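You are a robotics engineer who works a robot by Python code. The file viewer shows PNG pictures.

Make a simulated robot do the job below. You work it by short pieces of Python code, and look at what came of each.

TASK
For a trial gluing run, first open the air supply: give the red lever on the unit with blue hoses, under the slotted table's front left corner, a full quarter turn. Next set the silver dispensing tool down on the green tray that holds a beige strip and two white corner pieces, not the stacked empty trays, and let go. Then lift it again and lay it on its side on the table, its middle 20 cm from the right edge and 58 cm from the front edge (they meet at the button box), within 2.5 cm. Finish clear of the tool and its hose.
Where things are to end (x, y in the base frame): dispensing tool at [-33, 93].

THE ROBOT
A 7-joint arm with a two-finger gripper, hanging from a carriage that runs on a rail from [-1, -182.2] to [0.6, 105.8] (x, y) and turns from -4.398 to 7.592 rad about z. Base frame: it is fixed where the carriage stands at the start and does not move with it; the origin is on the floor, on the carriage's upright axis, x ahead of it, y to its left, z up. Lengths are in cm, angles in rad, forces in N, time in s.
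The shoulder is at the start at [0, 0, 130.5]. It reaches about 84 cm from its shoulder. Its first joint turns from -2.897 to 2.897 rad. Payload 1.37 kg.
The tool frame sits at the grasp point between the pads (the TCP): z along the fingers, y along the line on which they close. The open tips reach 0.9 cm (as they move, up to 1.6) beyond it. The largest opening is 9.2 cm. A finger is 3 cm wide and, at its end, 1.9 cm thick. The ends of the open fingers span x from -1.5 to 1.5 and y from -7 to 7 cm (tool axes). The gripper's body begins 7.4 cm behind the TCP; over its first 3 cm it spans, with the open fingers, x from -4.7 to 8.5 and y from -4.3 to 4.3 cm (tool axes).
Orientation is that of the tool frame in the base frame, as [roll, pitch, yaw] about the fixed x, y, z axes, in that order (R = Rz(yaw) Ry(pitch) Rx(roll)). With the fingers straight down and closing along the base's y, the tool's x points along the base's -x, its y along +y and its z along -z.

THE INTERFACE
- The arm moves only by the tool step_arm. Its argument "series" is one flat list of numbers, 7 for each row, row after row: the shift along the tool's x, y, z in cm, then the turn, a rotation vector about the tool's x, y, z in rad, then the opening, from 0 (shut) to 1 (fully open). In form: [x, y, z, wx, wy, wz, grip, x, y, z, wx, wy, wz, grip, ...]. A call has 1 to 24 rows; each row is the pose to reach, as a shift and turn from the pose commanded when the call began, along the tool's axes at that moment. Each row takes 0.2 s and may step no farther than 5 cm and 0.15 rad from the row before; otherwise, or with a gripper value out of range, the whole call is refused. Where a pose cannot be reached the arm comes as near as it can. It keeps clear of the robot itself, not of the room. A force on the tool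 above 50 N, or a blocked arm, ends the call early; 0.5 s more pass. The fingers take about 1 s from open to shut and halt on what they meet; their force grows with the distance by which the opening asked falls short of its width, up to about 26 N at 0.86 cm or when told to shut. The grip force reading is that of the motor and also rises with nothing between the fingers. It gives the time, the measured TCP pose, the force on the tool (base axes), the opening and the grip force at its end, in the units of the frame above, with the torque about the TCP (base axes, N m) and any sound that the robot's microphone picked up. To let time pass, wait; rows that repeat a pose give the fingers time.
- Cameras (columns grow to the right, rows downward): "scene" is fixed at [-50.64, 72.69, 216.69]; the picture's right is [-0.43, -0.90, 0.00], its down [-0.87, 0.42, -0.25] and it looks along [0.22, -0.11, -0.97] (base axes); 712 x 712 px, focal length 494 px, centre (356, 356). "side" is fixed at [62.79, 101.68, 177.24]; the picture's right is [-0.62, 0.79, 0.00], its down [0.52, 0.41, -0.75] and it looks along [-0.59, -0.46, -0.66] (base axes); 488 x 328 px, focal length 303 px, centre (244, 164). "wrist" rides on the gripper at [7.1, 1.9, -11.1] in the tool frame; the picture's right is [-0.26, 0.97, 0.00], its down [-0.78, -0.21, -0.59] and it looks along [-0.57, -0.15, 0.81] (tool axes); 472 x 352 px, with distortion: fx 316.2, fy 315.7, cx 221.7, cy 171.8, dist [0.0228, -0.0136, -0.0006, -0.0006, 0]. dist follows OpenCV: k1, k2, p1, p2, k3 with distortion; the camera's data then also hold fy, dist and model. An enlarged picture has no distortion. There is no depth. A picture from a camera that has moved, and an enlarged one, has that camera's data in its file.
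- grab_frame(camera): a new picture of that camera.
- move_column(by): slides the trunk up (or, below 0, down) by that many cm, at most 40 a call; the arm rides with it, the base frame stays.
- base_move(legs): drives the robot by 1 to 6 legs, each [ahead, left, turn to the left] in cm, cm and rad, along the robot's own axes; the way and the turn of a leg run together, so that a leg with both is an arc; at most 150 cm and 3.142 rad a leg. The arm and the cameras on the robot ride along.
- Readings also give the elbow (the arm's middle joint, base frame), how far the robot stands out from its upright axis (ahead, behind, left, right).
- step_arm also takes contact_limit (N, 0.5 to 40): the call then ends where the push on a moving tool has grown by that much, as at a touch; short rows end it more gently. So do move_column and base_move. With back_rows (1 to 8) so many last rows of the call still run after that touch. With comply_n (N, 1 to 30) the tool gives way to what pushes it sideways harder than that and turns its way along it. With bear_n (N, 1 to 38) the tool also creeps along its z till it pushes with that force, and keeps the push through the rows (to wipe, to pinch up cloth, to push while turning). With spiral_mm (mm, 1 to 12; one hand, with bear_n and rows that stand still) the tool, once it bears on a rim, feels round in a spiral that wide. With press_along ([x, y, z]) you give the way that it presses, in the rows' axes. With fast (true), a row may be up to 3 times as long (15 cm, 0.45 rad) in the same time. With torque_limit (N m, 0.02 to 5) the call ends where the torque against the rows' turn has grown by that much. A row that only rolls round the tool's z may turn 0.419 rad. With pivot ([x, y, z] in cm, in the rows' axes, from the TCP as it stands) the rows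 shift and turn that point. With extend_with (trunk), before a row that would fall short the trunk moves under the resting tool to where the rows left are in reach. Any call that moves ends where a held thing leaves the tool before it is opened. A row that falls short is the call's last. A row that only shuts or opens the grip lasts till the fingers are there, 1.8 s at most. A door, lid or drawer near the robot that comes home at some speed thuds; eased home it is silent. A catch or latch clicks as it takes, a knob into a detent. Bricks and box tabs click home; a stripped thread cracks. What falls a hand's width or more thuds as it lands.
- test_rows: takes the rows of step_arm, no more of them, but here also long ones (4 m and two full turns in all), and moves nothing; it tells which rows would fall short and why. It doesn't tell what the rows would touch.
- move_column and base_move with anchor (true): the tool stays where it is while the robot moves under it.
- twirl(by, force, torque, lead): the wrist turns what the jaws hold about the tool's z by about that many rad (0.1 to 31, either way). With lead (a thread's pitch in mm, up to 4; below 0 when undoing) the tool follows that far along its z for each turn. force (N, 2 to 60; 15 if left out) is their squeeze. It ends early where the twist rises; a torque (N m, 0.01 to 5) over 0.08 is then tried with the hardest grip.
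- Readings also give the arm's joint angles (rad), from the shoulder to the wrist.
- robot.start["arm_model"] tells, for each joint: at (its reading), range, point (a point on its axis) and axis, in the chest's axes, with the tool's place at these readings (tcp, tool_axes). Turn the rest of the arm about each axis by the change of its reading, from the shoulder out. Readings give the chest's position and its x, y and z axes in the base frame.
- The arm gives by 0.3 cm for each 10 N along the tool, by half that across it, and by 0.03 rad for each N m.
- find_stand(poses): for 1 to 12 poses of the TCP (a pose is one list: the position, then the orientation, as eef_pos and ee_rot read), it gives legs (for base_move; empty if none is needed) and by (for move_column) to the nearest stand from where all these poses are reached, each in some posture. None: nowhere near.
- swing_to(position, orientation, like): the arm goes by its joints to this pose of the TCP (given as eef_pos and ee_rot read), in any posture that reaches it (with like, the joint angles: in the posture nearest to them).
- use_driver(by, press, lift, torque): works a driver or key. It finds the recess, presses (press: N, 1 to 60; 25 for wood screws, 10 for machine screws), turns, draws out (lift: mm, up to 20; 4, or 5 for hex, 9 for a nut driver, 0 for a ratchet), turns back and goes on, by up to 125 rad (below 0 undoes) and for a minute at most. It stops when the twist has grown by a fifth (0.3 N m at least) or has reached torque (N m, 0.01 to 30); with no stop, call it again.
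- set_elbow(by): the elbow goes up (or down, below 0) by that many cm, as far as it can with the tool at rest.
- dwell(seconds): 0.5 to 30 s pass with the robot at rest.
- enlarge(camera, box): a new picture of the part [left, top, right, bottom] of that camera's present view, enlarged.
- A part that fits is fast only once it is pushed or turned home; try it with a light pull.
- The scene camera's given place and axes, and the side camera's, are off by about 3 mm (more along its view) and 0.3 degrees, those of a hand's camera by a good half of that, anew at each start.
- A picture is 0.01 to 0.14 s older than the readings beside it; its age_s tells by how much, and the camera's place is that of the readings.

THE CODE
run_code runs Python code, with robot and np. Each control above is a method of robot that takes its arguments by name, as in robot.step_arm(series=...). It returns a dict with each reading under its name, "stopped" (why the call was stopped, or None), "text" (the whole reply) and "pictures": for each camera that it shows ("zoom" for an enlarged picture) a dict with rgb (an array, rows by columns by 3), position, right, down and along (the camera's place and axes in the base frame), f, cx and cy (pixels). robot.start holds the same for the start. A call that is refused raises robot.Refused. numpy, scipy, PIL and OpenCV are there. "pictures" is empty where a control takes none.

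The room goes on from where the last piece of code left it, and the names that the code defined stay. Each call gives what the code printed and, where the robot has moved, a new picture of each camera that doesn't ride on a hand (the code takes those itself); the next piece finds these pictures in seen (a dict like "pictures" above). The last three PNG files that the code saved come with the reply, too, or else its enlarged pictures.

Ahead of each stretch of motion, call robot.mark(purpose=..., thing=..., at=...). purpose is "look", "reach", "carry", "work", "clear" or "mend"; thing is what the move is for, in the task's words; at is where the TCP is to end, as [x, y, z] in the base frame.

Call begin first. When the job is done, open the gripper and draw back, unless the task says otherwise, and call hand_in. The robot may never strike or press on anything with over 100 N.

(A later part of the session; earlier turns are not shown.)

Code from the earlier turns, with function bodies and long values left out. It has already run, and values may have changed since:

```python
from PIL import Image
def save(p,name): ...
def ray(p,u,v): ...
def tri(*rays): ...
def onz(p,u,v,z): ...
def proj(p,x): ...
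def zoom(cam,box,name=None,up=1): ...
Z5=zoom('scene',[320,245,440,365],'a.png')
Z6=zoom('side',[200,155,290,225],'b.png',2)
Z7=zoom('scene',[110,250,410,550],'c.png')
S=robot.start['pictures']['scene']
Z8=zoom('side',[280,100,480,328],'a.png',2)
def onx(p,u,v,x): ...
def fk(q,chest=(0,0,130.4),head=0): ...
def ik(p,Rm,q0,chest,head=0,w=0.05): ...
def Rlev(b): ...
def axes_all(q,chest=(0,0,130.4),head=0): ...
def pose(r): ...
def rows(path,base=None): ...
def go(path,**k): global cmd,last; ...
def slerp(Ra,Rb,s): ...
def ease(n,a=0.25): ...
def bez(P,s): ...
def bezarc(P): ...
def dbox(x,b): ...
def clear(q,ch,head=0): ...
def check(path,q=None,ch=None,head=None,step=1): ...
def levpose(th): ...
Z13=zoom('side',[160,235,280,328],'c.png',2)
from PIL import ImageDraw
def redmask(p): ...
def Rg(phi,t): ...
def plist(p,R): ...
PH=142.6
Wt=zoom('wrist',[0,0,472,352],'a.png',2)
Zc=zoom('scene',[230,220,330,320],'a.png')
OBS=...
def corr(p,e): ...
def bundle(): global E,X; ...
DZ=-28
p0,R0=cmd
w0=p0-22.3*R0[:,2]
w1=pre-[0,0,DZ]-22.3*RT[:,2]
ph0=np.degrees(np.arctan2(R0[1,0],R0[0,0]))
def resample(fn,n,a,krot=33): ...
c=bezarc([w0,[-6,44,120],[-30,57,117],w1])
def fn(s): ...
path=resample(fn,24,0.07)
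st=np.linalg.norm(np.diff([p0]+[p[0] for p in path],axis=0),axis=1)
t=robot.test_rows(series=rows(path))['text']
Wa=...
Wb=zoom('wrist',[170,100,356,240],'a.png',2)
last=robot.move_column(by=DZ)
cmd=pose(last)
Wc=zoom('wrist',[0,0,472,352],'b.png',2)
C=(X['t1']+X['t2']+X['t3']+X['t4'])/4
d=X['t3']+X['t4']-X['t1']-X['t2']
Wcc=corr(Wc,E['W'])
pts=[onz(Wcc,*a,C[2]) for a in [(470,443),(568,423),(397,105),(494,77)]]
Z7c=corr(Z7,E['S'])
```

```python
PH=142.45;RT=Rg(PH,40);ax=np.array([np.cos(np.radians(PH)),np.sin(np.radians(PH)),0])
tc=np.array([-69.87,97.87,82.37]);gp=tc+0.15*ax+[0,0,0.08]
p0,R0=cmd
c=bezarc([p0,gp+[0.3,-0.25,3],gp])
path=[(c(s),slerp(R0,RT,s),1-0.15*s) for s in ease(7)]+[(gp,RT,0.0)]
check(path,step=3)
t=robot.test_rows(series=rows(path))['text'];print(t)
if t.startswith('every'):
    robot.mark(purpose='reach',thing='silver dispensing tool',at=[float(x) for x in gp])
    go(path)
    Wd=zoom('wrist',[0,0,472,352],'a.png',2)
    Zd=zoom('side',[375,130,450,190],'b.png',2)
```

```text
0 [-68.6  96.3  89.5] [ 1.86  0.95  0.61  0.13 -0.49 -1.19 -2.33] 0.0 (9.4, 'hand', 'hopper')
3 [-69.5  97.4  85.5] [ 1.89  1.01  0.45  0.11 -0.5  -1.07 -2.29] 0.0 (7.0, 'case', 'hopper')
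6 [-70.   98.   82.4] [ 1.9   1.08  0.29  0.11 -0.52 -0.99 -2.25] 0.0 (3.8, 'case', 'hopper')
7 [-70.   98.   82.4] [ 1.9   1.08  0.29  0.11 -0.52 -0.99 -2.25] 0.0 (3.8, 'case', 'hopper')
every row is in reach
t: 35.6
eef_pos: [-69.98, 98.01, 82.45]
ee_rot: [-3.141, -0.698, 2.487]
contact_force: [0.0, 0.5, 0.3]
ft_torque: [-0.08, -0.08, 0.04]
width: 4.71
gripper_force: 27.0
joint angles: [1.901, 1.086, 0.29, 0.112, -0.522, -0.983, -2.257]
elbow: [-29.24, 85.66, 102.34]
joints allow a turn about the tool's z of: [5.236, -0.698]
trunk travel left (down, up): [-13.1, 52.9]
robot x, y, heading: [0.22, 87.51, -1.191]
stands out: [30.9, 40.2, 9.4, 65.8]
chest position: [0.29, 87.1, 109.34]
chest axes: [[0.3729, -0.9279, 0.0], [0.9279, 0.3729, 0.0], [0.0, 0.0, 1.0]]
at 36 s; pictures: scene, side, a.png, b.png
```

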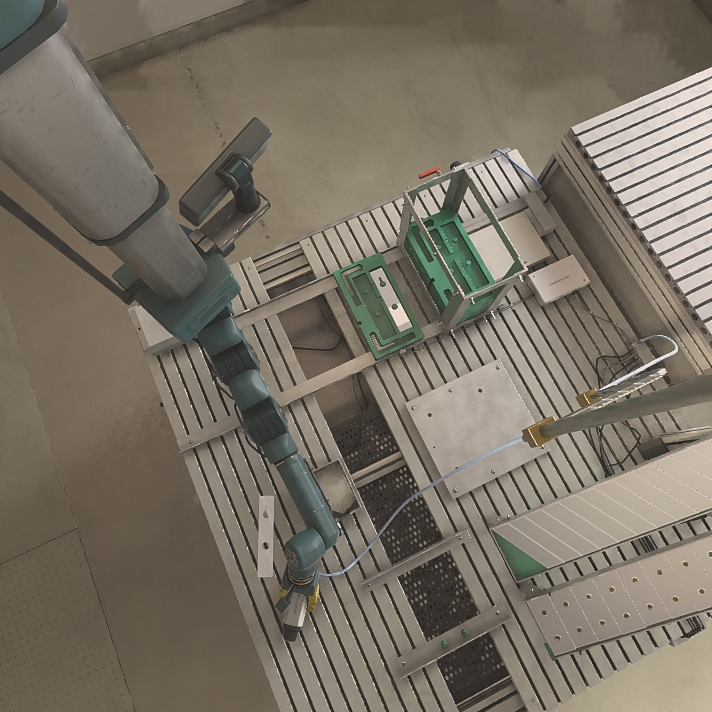

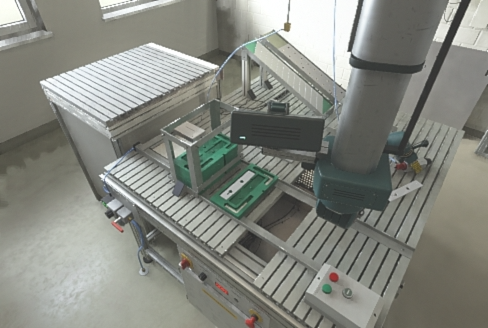

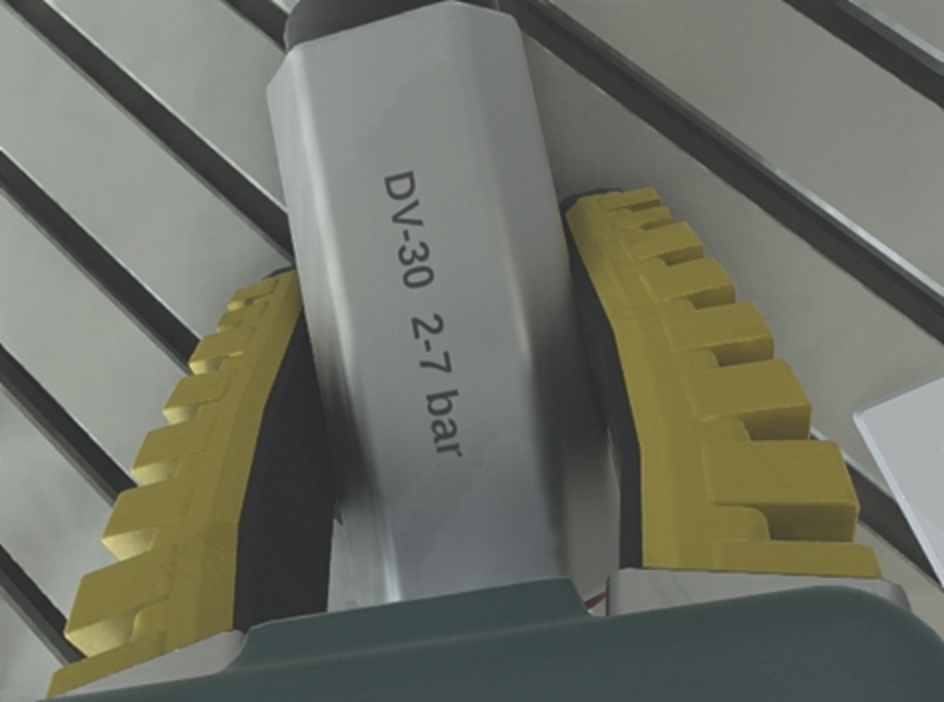

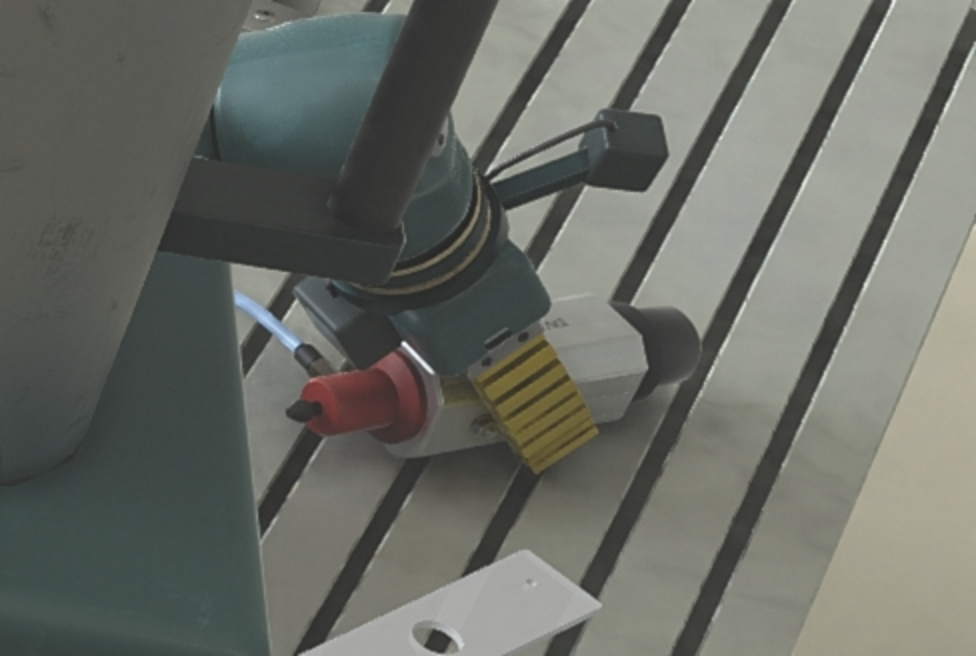

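```python
robot.mark(purpose='carry',thing='silver dispensing tool',at=[-7.5,46.7,85.3])
last=robot.move_column(by=21);cmd=(cmd[0]+[0,0,21],cmd[1]);print(last['text'])
We=zoom('wrist',[0,0,472,352],'a.png',2)
```

```text
t: 38.9
eef_pos: [-69.79, 98.06, 103.11]
ee_rot: [-3.141, -0.698, 2.487]
contact_force: [0.0, 1.0, -5.2]
ft_torque: [0.06, -0.02, -0.02]
width: 4.67
gripper_force: 27.2
joint angles: [1.902, 1.082, 0.316, 0.079, -0.524, -0.976, -2.251]
elbow: [-29.34, 85.75, 123.53]
trunk travel left (down, up): [-34.1, 31.9]
robot x, y, heading: [0.22, 87.51, -1.191]
stands out: [30.9, 40.1, 9.4, 65.7]
chest position: [0.56, 87.23, 130.05]
chest axes: [[0.3729, -0.9279, 0.0002], [0.9279, 0.3729, 0.0004], [-0.0004, 0.0001, 1.0]]
at 39 s; pictures: scene, side, a.png
```

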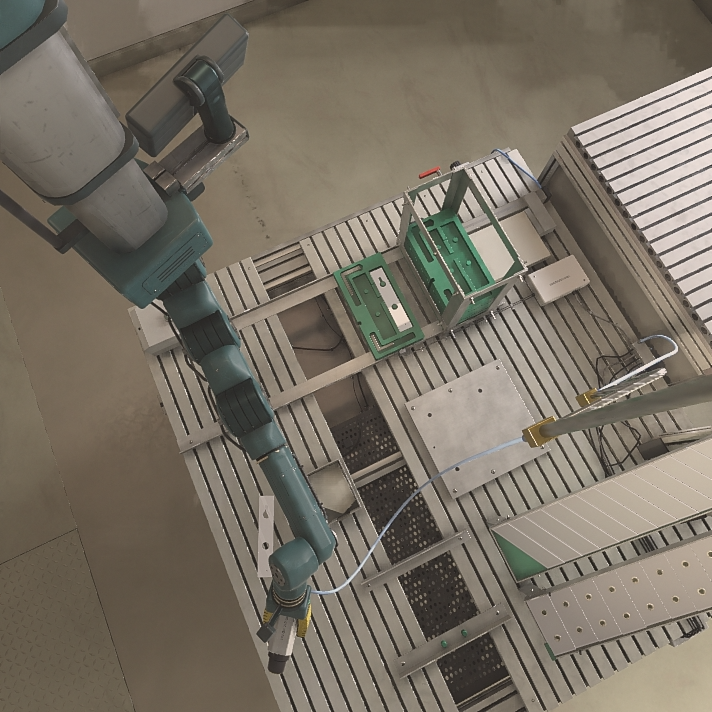

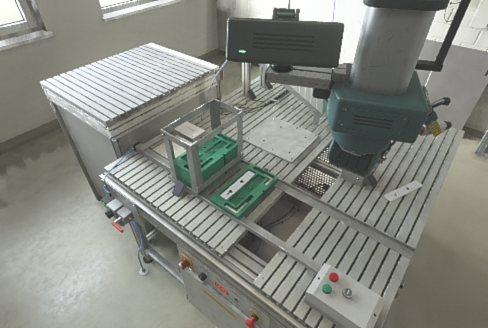

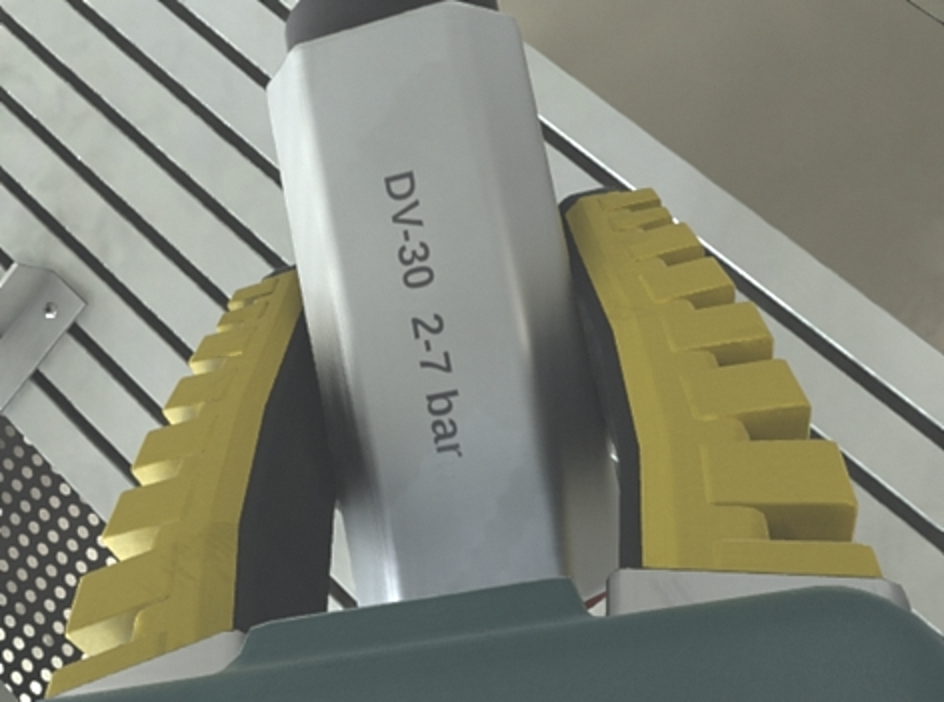

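```python
import cv2
def ortho(p,x0,x1,y0,y1,z,s):
    xs=np.arange(x0,x1,1/s);ys=np.arange(y1,y0,-1/s);XX,YY=np.meshgrid(xs,ys)
    d=np.stack([XX,YY,np.full_like(XX,z)],-1)-p['position'];a=d@p['along']
    u=p['cx']+p['f']*(d@p['right'])/a;v=p['cy']+p['f']*(d@p['down'])/a
    im=Image.fromarray(cv2.remap(p['rgb'],u.astype('f4'),v.astype('f4'),cv2.INTER_CUBIC));dr=ImageDraw.Draw(im)
    T=lambda x,y:((x-x0)*s,(y1-y)*s)
    for x in range(int(np.ceil(x0/5))*5,int(x1),5):dr.text(T(x,y1),f'|{x}',fill='yellow')
    for y in range(int(np.ceil(y0/5))*5,int(y1),5):dr.text(T(x0,y+5/s),f'-{y}',fill='yellow')
    return im,dr,T
def foot(dr,T,c,ph,col,L=(5,1.4)):
    a=np.array([np.cos(np.radians(ph)),np.sin(np.radians(ph))]);n=np.array([-a[1],a[0]]);c=np.array(c[:2])
    dr.polygon([T(*(c+i*L[0]*a+j*L[1]*n)) for i,j in((1,1),(1,-1),(-1,-1),(-1,1))],outline=col)
    dr.line([T(*(c-10*a)),T(*(c+9.2*a))],fill=col);dr.line([T(*(c-7*a)),T(*(c-7*a+5*n))],fill=col)
im,dr,T=ortho(corr(Z5,E['S']),-26,9,33,57,83.1,28)
foot(dr,T,(-7.35,46.76),180,'red');im.save('a.png')
im,dr,T=ortho(corr(Z6,E['D']),-26,9,33,57,83.1,28)
foot(dr,T,(-7.35,46.76),180,'red');im.save('b.png')
im,dr,T=ortho(corr(S,E['S']),-85,30,25,120,80,9)
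foot(dr,T,(-33,93),125,'red',(5,2.4));im.save('c.png')
```

```text
at 39 s; pictures: a.png, b.png, c.png
```

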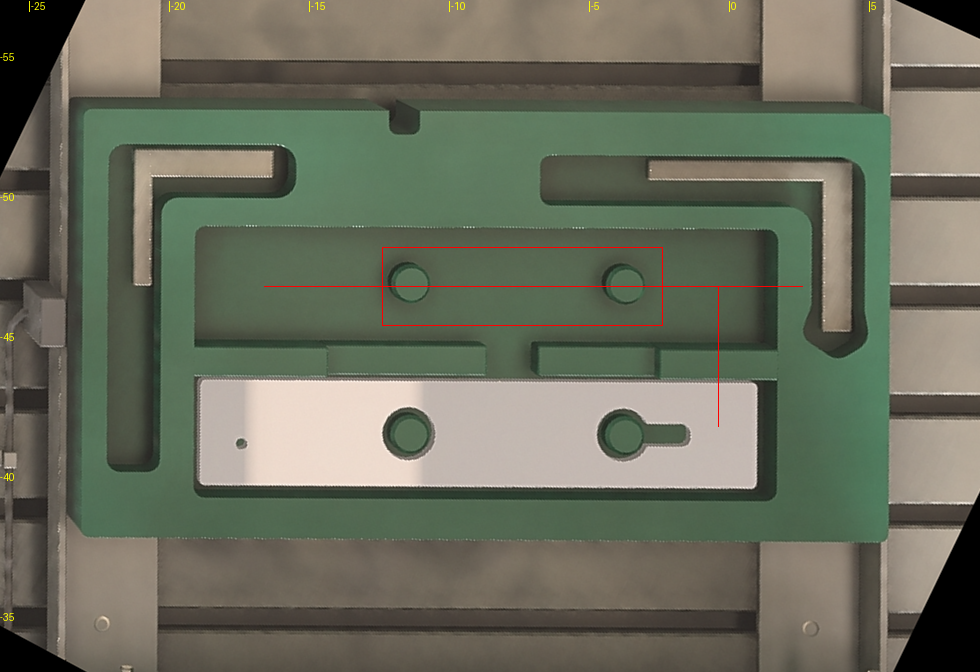

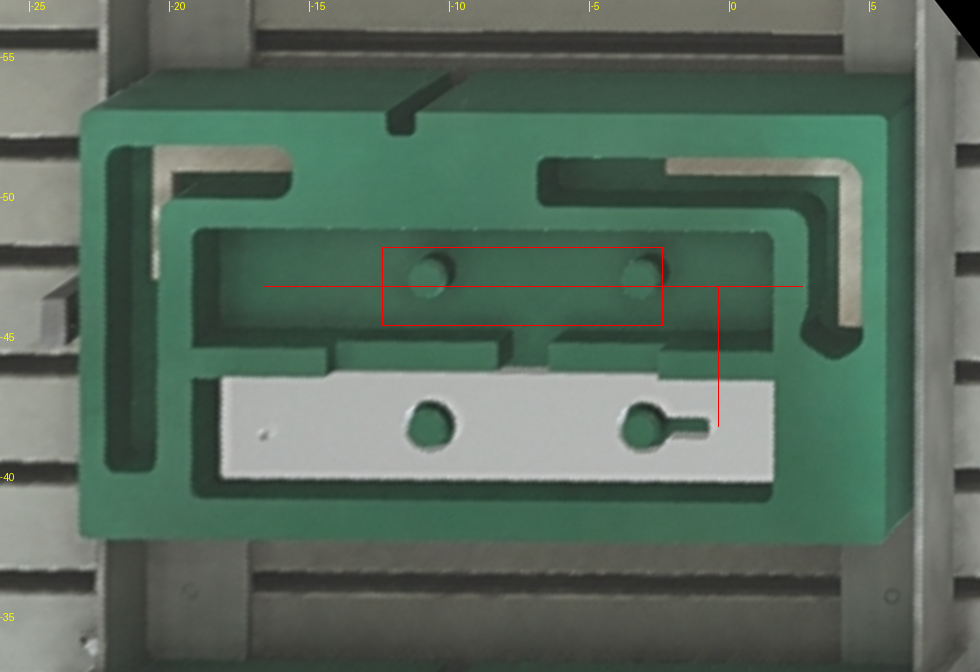

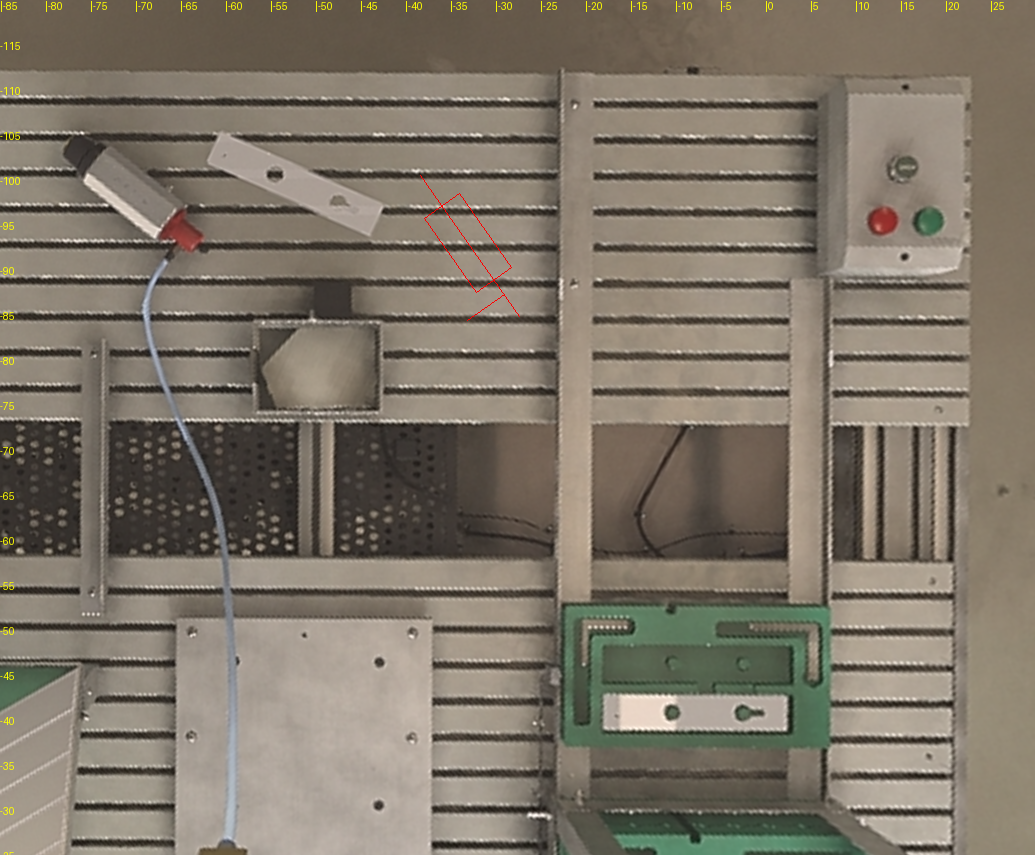

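```python
p0,R0=cmd;PT2=179.7
tp=np.array([-7.5,46.7,85.0]);above=tp+[0,0,3.2]
c=bezarc([p0,[-45,70,104],[-12,47,100],above])
def fn(s): return (c(s),Rg(PH+(PT2-PH)*min(1,s*1.15),40),0.0)
path=resample(fn,24,0.22)
st=np.linalg.norm(np.diff([p0]+[p[0] for p in path],axis=0),axis=1);print(st)
q=check(path,step=2)
t=robot.test_rows(series=rows(path))['text'];print(t)
if t.startswith('every') and st.max()<5:
    robot.mark(purpose='carry',thing='silver dispensing tool',at=[float(x) for x in tp])
    go(path)
    Wf=zoom('wrist',[0,0,472,352],'a.png',2)
    Zf=zoom('scene',[310,235,460,385],'b.png')
    Zg=zoom('side',[190,145,295,225],'c.png',2)
```

```text
[0.43  1.29  2.15  3.01  3.87  4.507 4.541 4.541 4.541 4.541 4.541 4.541
 4.541 4.541 4.541 4.541 4.541 4.54  4.506 3.867 3.005 2.146 1.289 0.43 ]
0 [-69.7  97.6 103.5] [ 1.89  1.08  0.33  0.08 -0.53 -0.99 -2.25] 0.0 (21.9, 'hand', 'hopper')
2 [-67.4  95.1 103.5] [ 1.85  0.78  0.66  0.15 -0.5  -1.09 -2.3 ] 0.0 (20.5, 'hand', 'hopper')
4 [-62.6  90.1 103.5] [ 1.75  0.41  0.99  0.33 -0.49 -1.23 -2.34] 0.0 (19.1, 'hand', 'hopper')
6 [-56.2  83.7 103.3] [ 1.61  0.05  1.23  0.55 -0.51 -1.35 -2.33] 0.0 (18.8, 'hand', 'hopper')
8 [-49.6  77.5 102.9] [ 1.43 -0.24  1.37  0.76 -0.54 -1.44 -2.27] 0.0 (18.4, 'hand', 'hopper')
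10 [-42.8  71.6 102.3] [ 1.21 -0.46  1.43  0.92 -0.6  -1.51 -2.17] 0.0 (19.0, 'hand', 'hopper')
12 [-35.9  65.8 101.3] [ 0.97 -0.59  1.44  1.02 -0.65 -1.59 -2.03] 0.0 (17.9, 'l3', 'buttons')
14 [-28.8  60.2 100. ] [ 0.72 -0.62  1.42  1.03 -0.69 -1.66 -1.87] 0.0 (17.0, 'l3', 'buttons')
16 [-21.7  55.   98. ] [ 0.48 -0.55  1.37  0.96 -0.71 -1.72 -1.72] 0.0 (15.1, 'case', 'stack')
18 [-14.6  50.2  95.1] [ 0.28 -0.41  1.27  0.83 -0.7  -1.73 -1.57] 0.0 (12.7, 'hand', 'stack')
20 [-9.5 47.4 91.4] [ 0.16 -0.24  1.13  0.68 -0.69 -1.72 -1.4 ] 0.0 (9.8, 'hand', 'stack')
22 [-7.7 46.7 88.6] [ 0.12 -0.17  1.05  0.61 -0.67 -1.69 -1.32] 0.0 (9.1, 'hand', 'stack')
23 [-7.5 46.7 88.2] [ 0.11 -0.16  1.04  0.61 -0.67 -1.68 -1.31] 0.0 (9.1, 'hand', 'stack')
every row is in reach
t: 44.3
eef_pos: [-7.18, 47.04, 88.17]
ee_rot: [-3.139, -0.7, 3.139]
contact_force: [0.9, 0.2, -4.3]
ft_torque: [-0.03, -0.01, 0.0]
width: 4.73
gripper_force: 27.0
joint angles: [0.098, -0.209, 1.145, 0.52, -0.67, -1.662, -1.278]
elbow: [3.75, 76.19, 108.28]
joints allow a turn about the tool's z of: [4.363, -1.745]
trunk travel left (down, up): [-34.1, 31.9]
robot x, y, heading: [0.22, 87.51, -1.191]
stands out: [43.9, 10.5, 9.4, 25.5]
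chest position: [0.53, 87.26, 130.03]
chest axes: [[0.3729, -0.9279, -0.0002], [0.9279, 0.3729, 0.0001], [-0.0001, -0.0002, 1.0]]
at 44 s; pictures: scene, side, a.png, b.png, c.png
```

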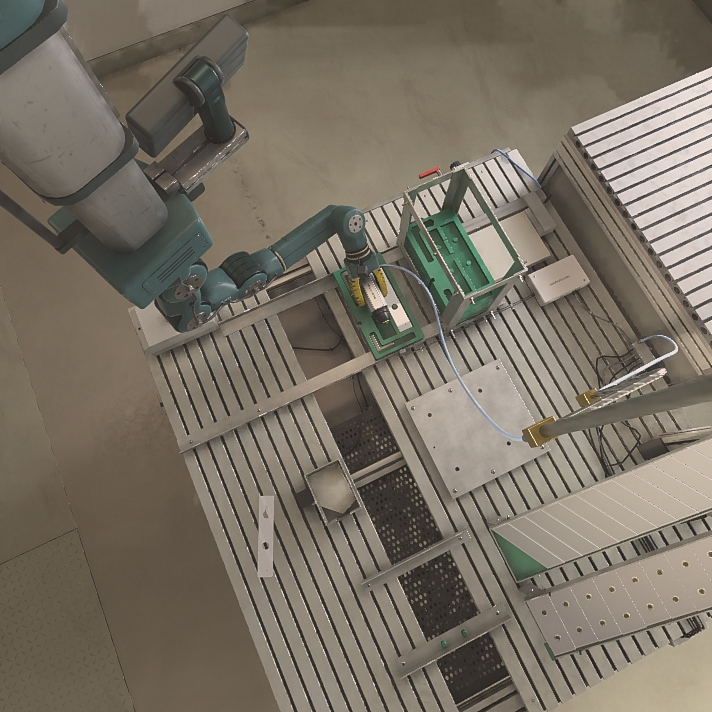

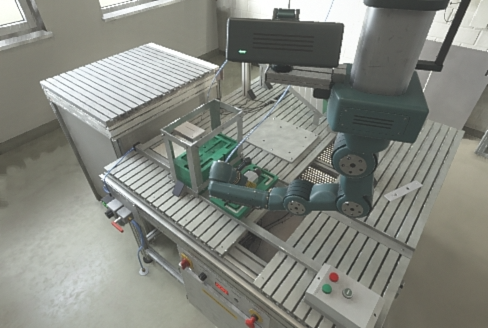

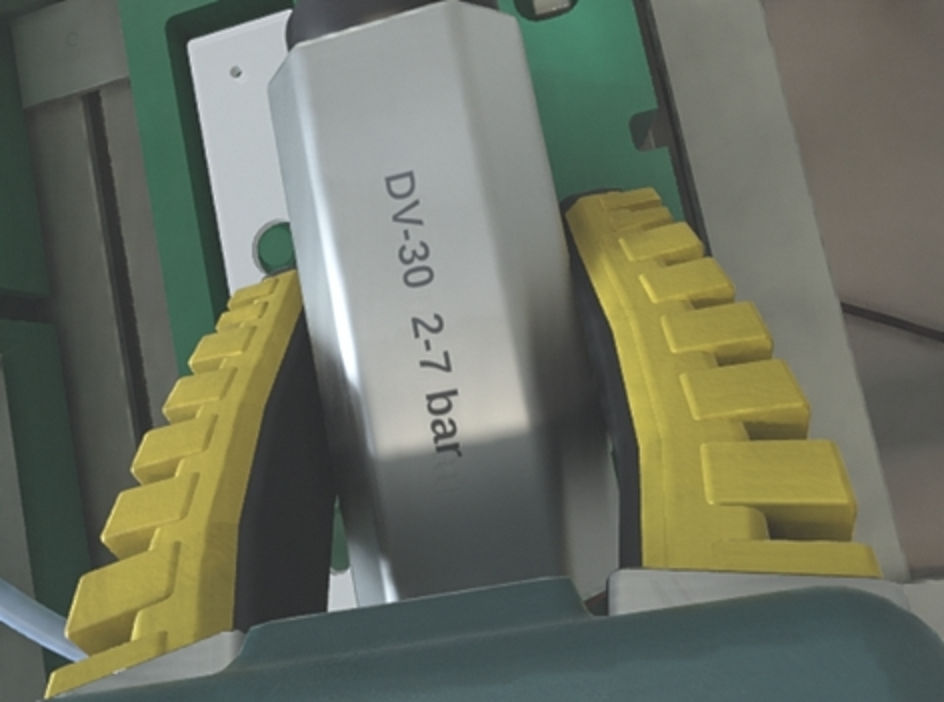

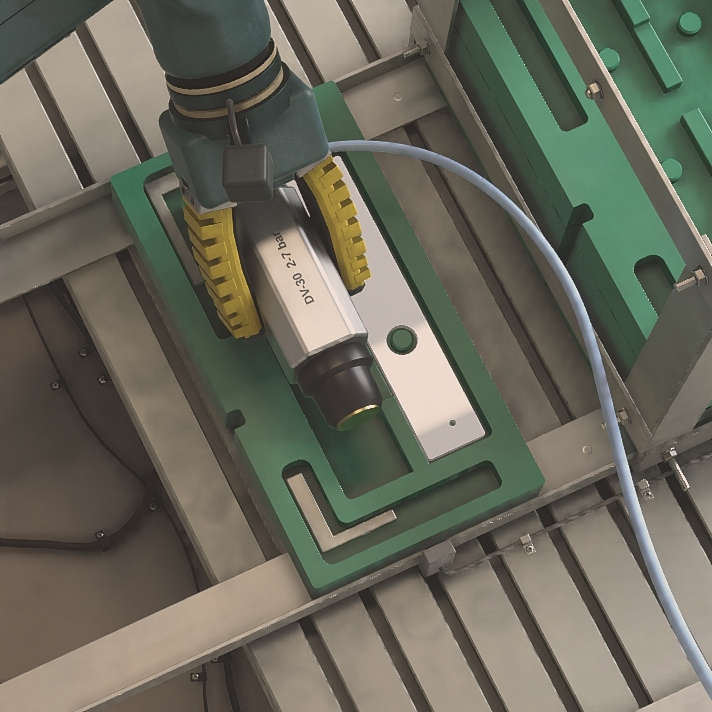

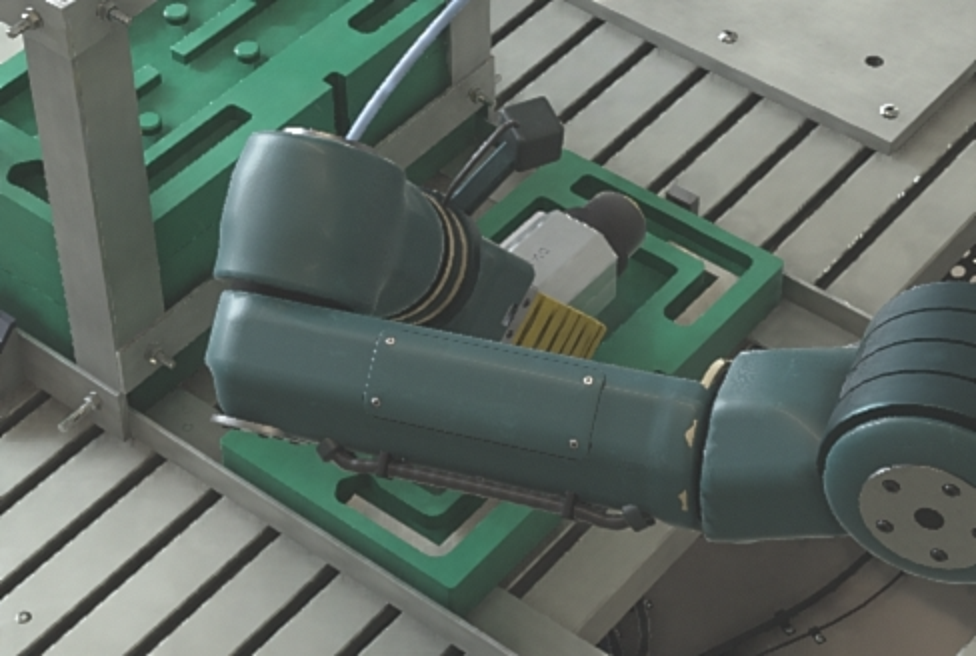

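```python
Wfc=corr(Wf,E['W']);Zfc=corr(Zf,E['S']);Zgc=corr(Zg,E['D'])
print('hole',onz(Wfc,236,72,82.3),X['hole'],'peg2',onz(Wfc,277,246,82.5),X['peg2'])
print('t3',tri(ray(Wfc,303,43),ray(Zfc,349,335),ray(Zgc,557,208)),onz(Wfc,303,43,90.45),onz(Zfc,349,335,90.45))
print('t4',tri(ray(Wfc,455,1),ray(Zfc,306,355),ray(Zgc,600,232)),onz(Wfc,455,1,90.45),onz(Zfc,306,355,90.45))
```

```text
hole [-17.361  40.92   82.3  ] [-17.206  40.979  82.302] peg2 [-11.368  41.297  82.5  ] [-11.19   41.342  82.507]
t3 (array([-12.105,  45.804,  90.898]), [0.02, 0.12, 0.13]) [-12.404  45.688  90.45 ] [-12.02   45.819  90.45 ]
t4 (array([-12.102,  48.506,  90.787]), [0.02, 0.12, 0.1]) [-12.322  48.481  90.45 ] [-12.037  48.555  90.45 ]
at 44 s; pictures: none, as the robot has not moved
```

```python
cmd=(pose(last)[0],cmd[1]);p0,R0=cmd
tp=p0+[-0.25,-0.38,0];tp[2]=84.7
zs=[0.35,0.85,1.35,1.85,2.3,2.65,2.95,3.2,3.45]
path=[(np.r_[p0[:2]+(tp-p0)[:2]*min(1,d/1.8),p0[2]-d],R0,0.0) for d in zs]
robot.mark(purpose='carry',thing='silver dispensing tool',at=[float(tp[0]),float(tp[1]),85.1])
go(path,contact_limit=5.5)
Wf=zoom('wrist',[0,0,472,352],'a.png',2)
Zf=zoom('scene',[320,245,440,365],'b.png')
Zg=zoom('side',[215,150,290,200],'c.png',2)
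```

```text
t: 46.8
eef_pos: [-7.38, 46.57, 85.28]
ee_rot: [-3.14, -0.7, 3.139]
contact_force: [0.6, -1.0, -2.7]
ft_torque: [0.04, 0.0, -0.01]
width: 4.73
gripper_force: 27.1
joint angles: [0.106, -0.15, 1.056, 0.468, -0.668, -1.593, -1.236]
elbow: [3.58, 75.27, 107.66]
joints allow a turn about the tool's z of: [4.363, -1.745]
trunk travel left (down, up): [-33.9, 32.1]
robot x, y, heading: [0.22, 87.51, -1.191]
stands out: [44.3, 9.6, 9.4, 25.8]
chest position: [0.53, 87.24, 130.02]
chest axes: [[0.3729, -0.9279, -0.0001], [0.9279, 0.3729, 0.0001], [0.0, -0.0001, 1.0]]
stopped in row 9: the force on the tool changed by as much as was asked; the commanded pose now lies on the row's line, as far along as the tool got
at 47 s; pictures: scene, side, a.png, b.png, c.png
```

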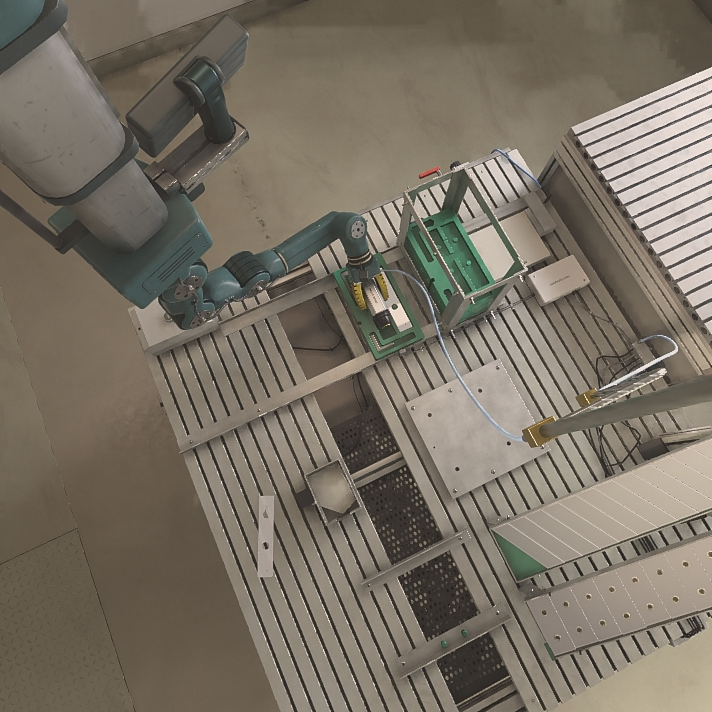

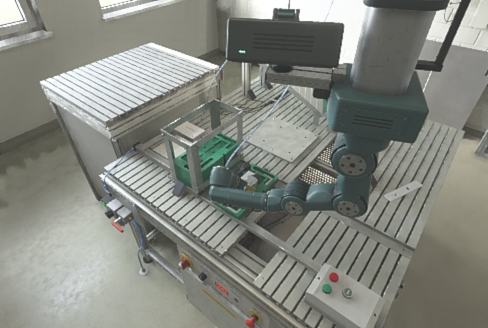

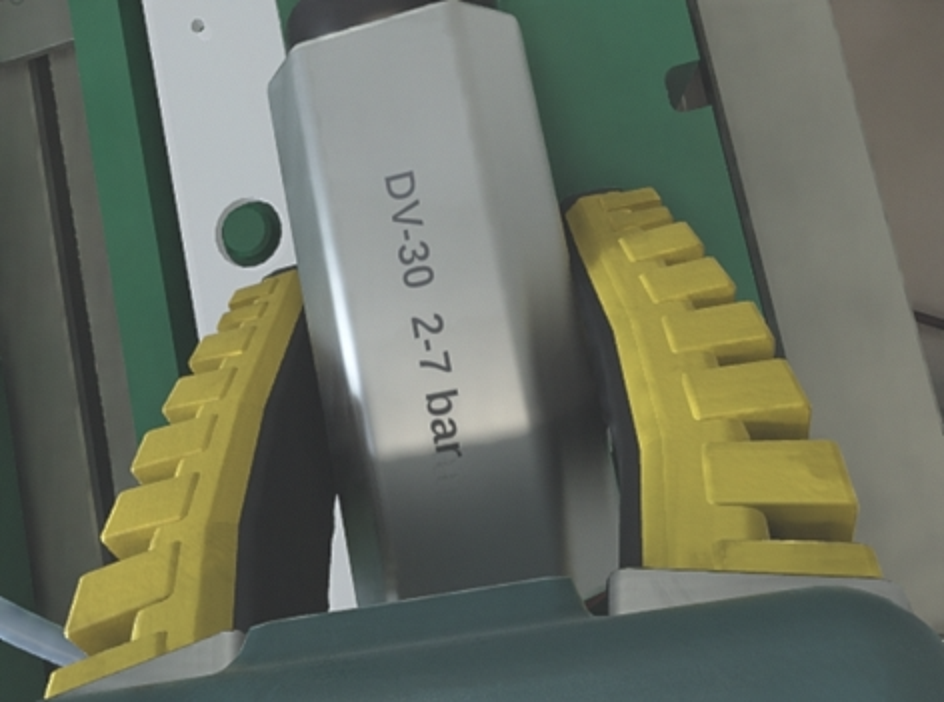

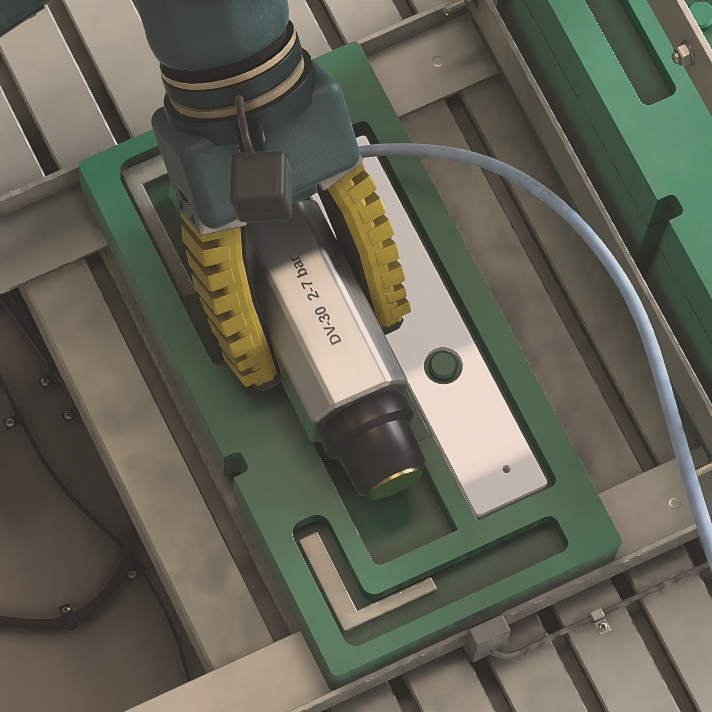

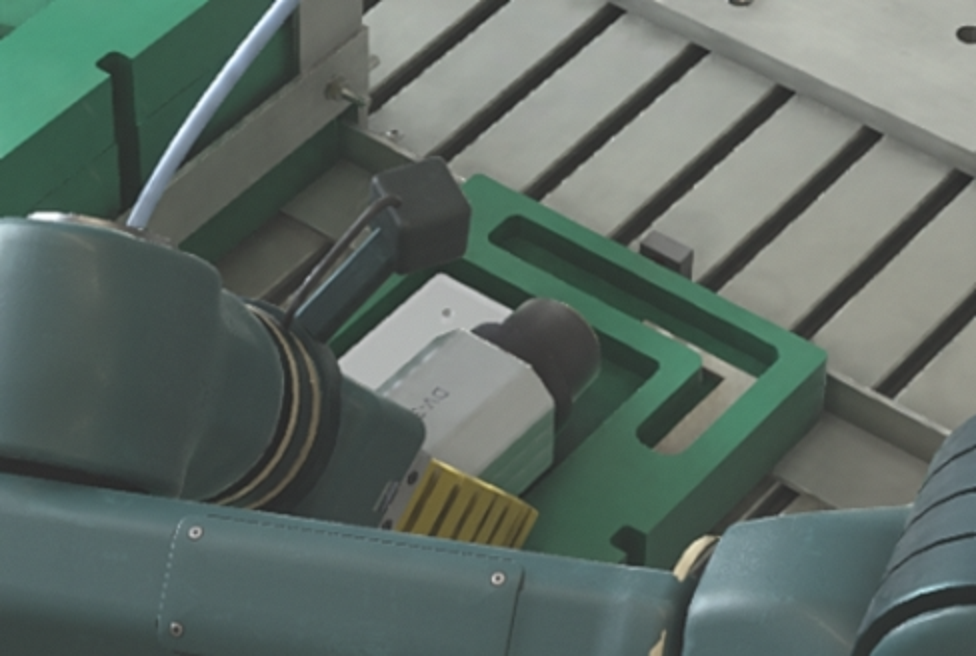

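```python
p0,R0=cmd;up=p0+[1.2,0,8]
path=[(p0,R0,0.66),(p0+[0.05,0,0.3],R0,0.85)]+[(p0+[0.05,0,0.3]+(up-p0)*s,Rg(180,40-30*s),0.92) for s in ease(7)]
q=check(path,step=2)
t=robot.test_rows(series=rows(path))['text'];print(t)
if t.startswith('every'):
    robot.mark(purpose='clear',thing='silver dispensing tool',at=[float(x) for x in path[-1][0]])
    go(path)
    Wg=zoom('wrist',[0,0,472,352],'a.png',2)
    Zf=zoom('scene',[320,245,440,365],'b.png')
    Zg=zoom('side',[205,155,295,220],'c.png',2)
```

```text
0 [-7.4 46.6 85.3] [ 0.11 -0.14  1.05  0.46 -0.67 -1.59 -1.23] 0.0 (8.6, 'hand', 'table')
2 [-7.3 46.6 86. ] [ 0.11 -0.16  1.09  0.49 -0.64 -1.61 -1.26] 0.0 (9.1, 'hand', 'stack')
4 [-6.8 46.6 88.8] [ 0.17 -0.24  1.23  0.58 -0.48 -1.67 -1.39] 0.0 (9.1, 'hand', 'stack')
6 [-6.4 46.6 91.9] [ 0.25 -0.27  1.34  0.65 -0.29 -1.75 -1.49] 0.0 (9.1, 'hand', 'stack')
8 [-6.1 46.6 93.6] [ 0.3  -0.27  1.39  0.68 -0.18 -1.81 -1.53] 0.0 (9.1, 'hand', 'stack')
every row is in reach
t: 49.3
eef_pos: [-6.21, 46.66, 93.53]
ee_rot: [3.141, -0.172, -3.141]
contact_force: [-0.2, 0.6, -0.1]
ft_torque: [-0.02, 0.0, 0.01]
width: 8.48
gripper_force: 0.2
joint angles: [0.304, -0.278, 1.391, 0.686, -0.176, -1.808, -1.534]
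elbow: [1.2, 75.69, 111.26]
joints allow a turn about the tool's z of: [4.538, -1.396]
trunk travel left (down, up): [-33.9, 32.1]
robot x, y, heading: [0.22, 87.51, -1.191]
stands out: [42.6, 11.8, 9.4, 27.7]
chest position: [0.52, 87.25, 130.03]
chest axes: [[0.3729, -0.9279, -0.0001], [0.9279, 0.3729, 0.0001], [0.0, -0.0001, 1.0]]
at 49 s; pictures: scene, side, a.png, b.png, c.png
```

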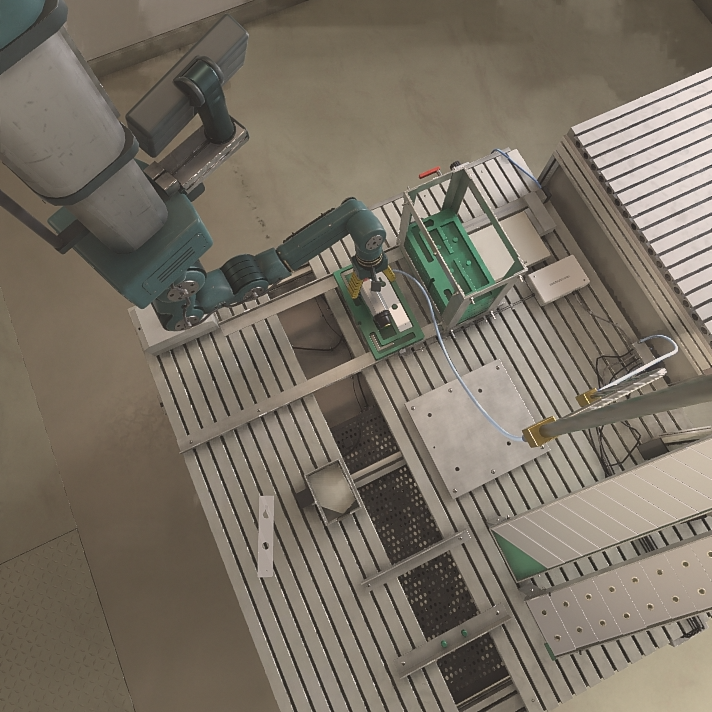

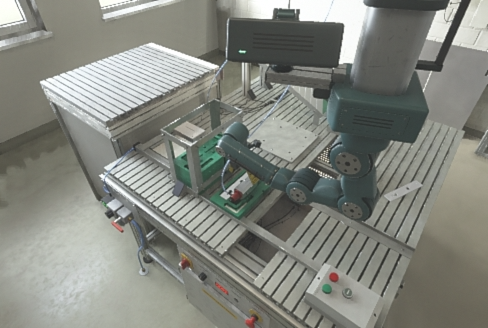

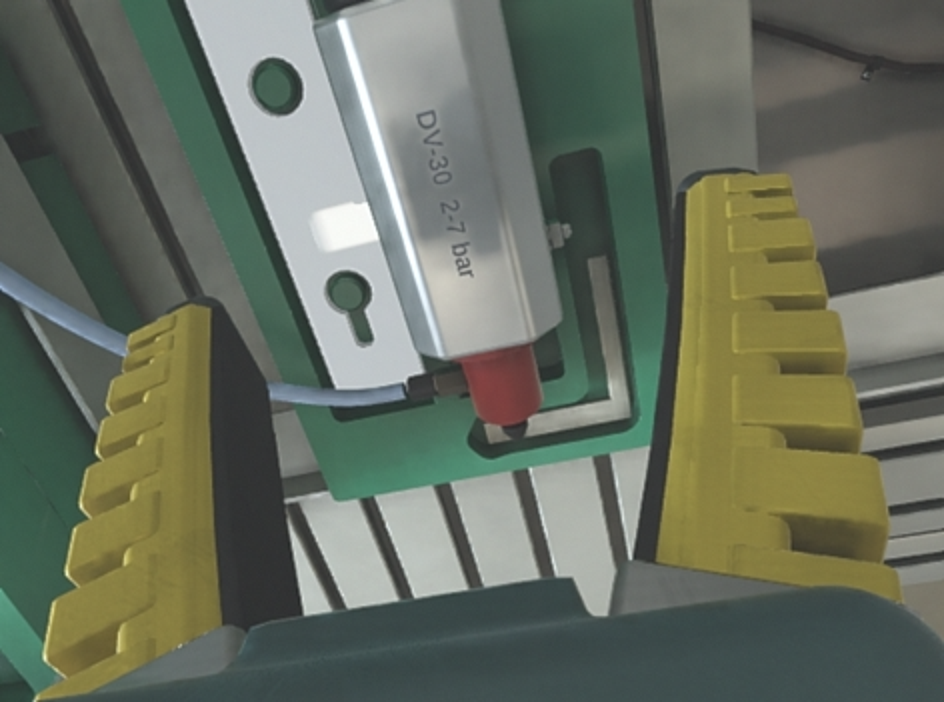

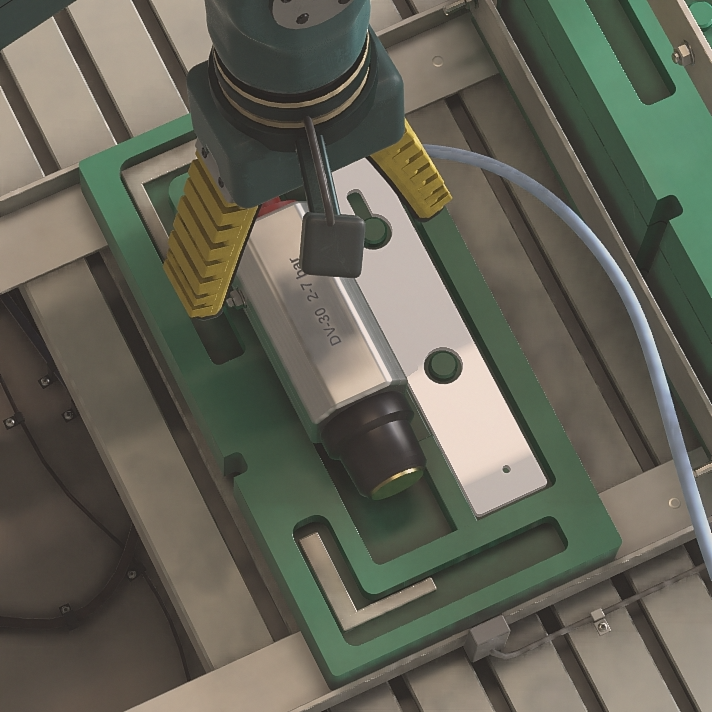

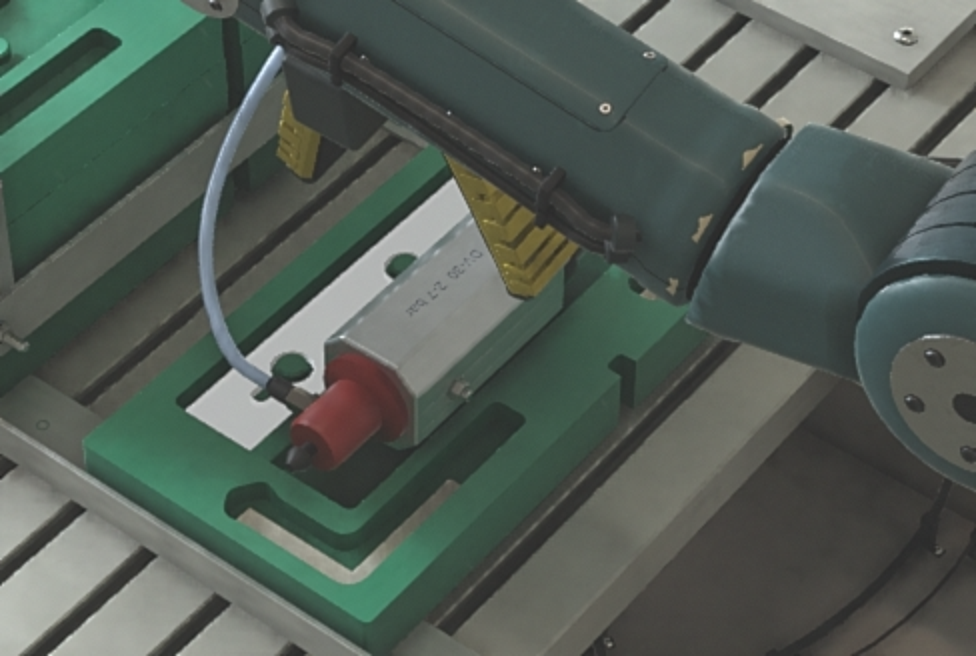

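```python
Wgc=corr(Wg,E['W']);Zfc=corr(Zf,E['S']);Zgc=corr(Zg,E['D'])
print('t1',tri(ray(Wgc,447,358),ray(Zgc,352,337)),'t2',tri(ray(Wgc,532,341),ray(Zgc,399,366),ray(Zfc,249,224)))
print('t3',tri(ray(Wgc,343,16),ray(Zfc,390,382)),'t4',onz(Zfc,336,406,87.6))
Z7c=corr(Z7,E['S']);Z8c=corr(Z8,E['D']);Zcc=corr(Zc,E['S']);Wtc=corr(Wt,E['W']);Z13c=corr(Z13,E['D']);Wac=corr(Wa,E['W'])
print('right edge',onz(Z7c,42,137,80),onz(Z7c,200,565,80),onz(Z7c,258,711,80),onz(Z8c,790,360,80),onz(Z8c,908,90,80),onz(Wac,943,425,80),onz(Wac,388,0,80))
print('front edge slats',tri(ray(Zcc,143,264),ray(Z13c,720,340),ray(Wtc,30,6)),tri(ray(Zcc,493,154),ray(Z13c,503,137),ray(Wtc,386,104)))
print('frame edge',[onz(Zcc,330,198,z) for z in (76,77,78)],[onz(Z13c,500,240,z) for z in (76,77,78)])
```

```text
t1 (array([-2.559, 45.41 , 87.718]), [0.12, 0.12]) t2 (array([-2.512, 47.878, 87.704]), [0.11, 0.14, 0.23])
t3 (array([-12.363,  45.16 ,  87.459]), [0.03, 0.03]) t4 [-12.373  47.942  87.6  ]
right edge [ 22.975 111.196  80.   ] [-33.078 112.055  80.   ] [-50.223 111.912  80.   ] [-38.009 111.426  80.   ] [-118.952  112.101   80.   ] [-43.12  111.922  80.   ] [-97.142 112.25   80.   ]
front edge slats (array([22.58 , 72.854, 79.803]), [0.14, 0.15, 0.26]) (array([20.617, 57.484, 79.93 ]), [0.07, 0.03, 0.04])
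frame edge [array([23.828, 64.24 , 76.   ]), array([23.299, 64.3  , 77.   ]), array([22.77, 64.36, 78.  ])] [array([23.507, 59.569, 76.   ]), array([23.898, 59.981, 77.   ]), array([24.288, 60.393, 78.   ])]
at 49 s; pictures: none, as the robot has not moved
```

```python
p0,R0=cmd;gp=np.array([-7.6,46.6,85.35]);RG2=Rg(180,10)
path=[(p0+(gp-p0)*s,RG2,0.92-0.12*s) for s in ease(7)]+[(gp,RG2,0.0)]
robot.mark(purpose='reach',thing='silver dispensing tool',at=[float(x) for x in gp])
go(path)
Wh=zoom('wrist',[0,0,472,352],'a.png',2)
PF=138;fin=np.array([-33.6,92.7,82.45]);p0,R0=cmd
c=bezarc([p0,p0+[0,0,12],[-29,59,98],fin+[0,0,15],fin+[0,0,2.6]])
def fn(s): return (c(s),Rg(180+(PF-180)*float(np.clip((s-0.08)/0.82,0,1)),10),0.0)
path=resample(fn,21,0.28)
st=np.linalg.norm(np.diff([p0]+[p[0] for p in path],axis=0),axis=1);print(st)
q=check(path,step=2)
print(robot.test_rows(series=rows(path))['text'])
```

```text
t: 52.3
eef_pos: [-7.56, 46.6, 85.25]
ee_rot: [-3.14, -0.174, 3.141]
contact_force: [-0.3, 1.2, 0.0]
ft_torque: [0.0, -0.02, 0.02]
width: 4.71
gripper_force: 27.1
joint angles: [0.337, -0.244, 1.218, 0.62, -0.175, -1.599, -1.531]
elbow: [0.94, 76.23, 109.04]
joints allow a turn about the tool's z of: [4.538, -1.396]
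trunk travel left (down, up): [-33.9, 32.1]
robot x, y, heading: [0.22, 87.51, -1.191]
stands out: [41.7, 11.6, 9.4, 28.9]
chest position: [0.52, 87.24, 130.03]
chest axes: [[0.3729, -0.9279, 0.0], [0.9279, 0.3729, 0.0], [0.0, 0.0, 1.0]]
[0.355 1.064 1.77  2.474 3.185 3.894 4.172 4.173 4.174 4.174 4.174 4.174
 4.174 4.174 4.173 3.896 3.188 2.476 1.769 1.064 0.355]
0 [-7.6 46.6 85.7] [ 0.34 -0.24  1.22  0.62 -0.17 -1.61 -1.54] 0.0 (9.1, 'hand', 'stack')
2 [-8.2 47.  88.4] [ 0.35 -0.27  1.29  0.66 -0.18 -1.68 -1.56] 0.0 (9.5, 'hand', 'stack')
4 [-11.3  49.5  92.3] [ 0.43 -0.38  1.41  0.76 -0.18 -1.78 -1.61] 0.0 (11.9, 'hand', 'stack')
6 [-16.5  55.   94.9] [ 0.59 -0.57  1.52  0.92 -0.18 -1.86 -1.67] 0.0 (16.4, 'case', 'stack')
8 [-21.4  61.7  96. ] [ 0.79 -0.74  1.58  1.07 -0.18 -1.88 -1.76] 0.0 (18.2, 'l3', 'buttons')
10 [-25.5  69.   96. ] [ 1.03 -0.87  1.59  1.18 -0.18 -1.86 -1.87] 0.0 (17.7, 'l3', 'buttons')
12 [-28.9  76.6  95.2] [ 1.29 -0.92  1.58  1.23 -0.17 -1.82 -2.01] 0.0 (17.4, 'l3', 'buttons')
14 [-31.6  84.2  93.3] [ 1.57 -0.89  1.55  1.19 -0.15 -1.75 -2.15] 0.0 (15.7, 'hand', 'hopper')
16 [-33.2  90.3  90. ] [ 1.77 -0.81  1.48  1.09 -0.14 -1.65 -2.25] 0.0 (13.0, 'hand', 'hopper')
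18 [-33.6  92.5  86.5] [ 1.84 -0.76  1.4   1.02 -0.13 -1.55 -2.31] 0.0 (11.4, 'hand', 'hopper')
20 [-33.6  92.7  85. ] [ 1.85 -0.74  1.37  1.   -0.13 -1.51 -2.31] 0.0 (10.6, 'hand', 'table')
every row is in reach
at 52 s; pictures: scene, side, a.png
```

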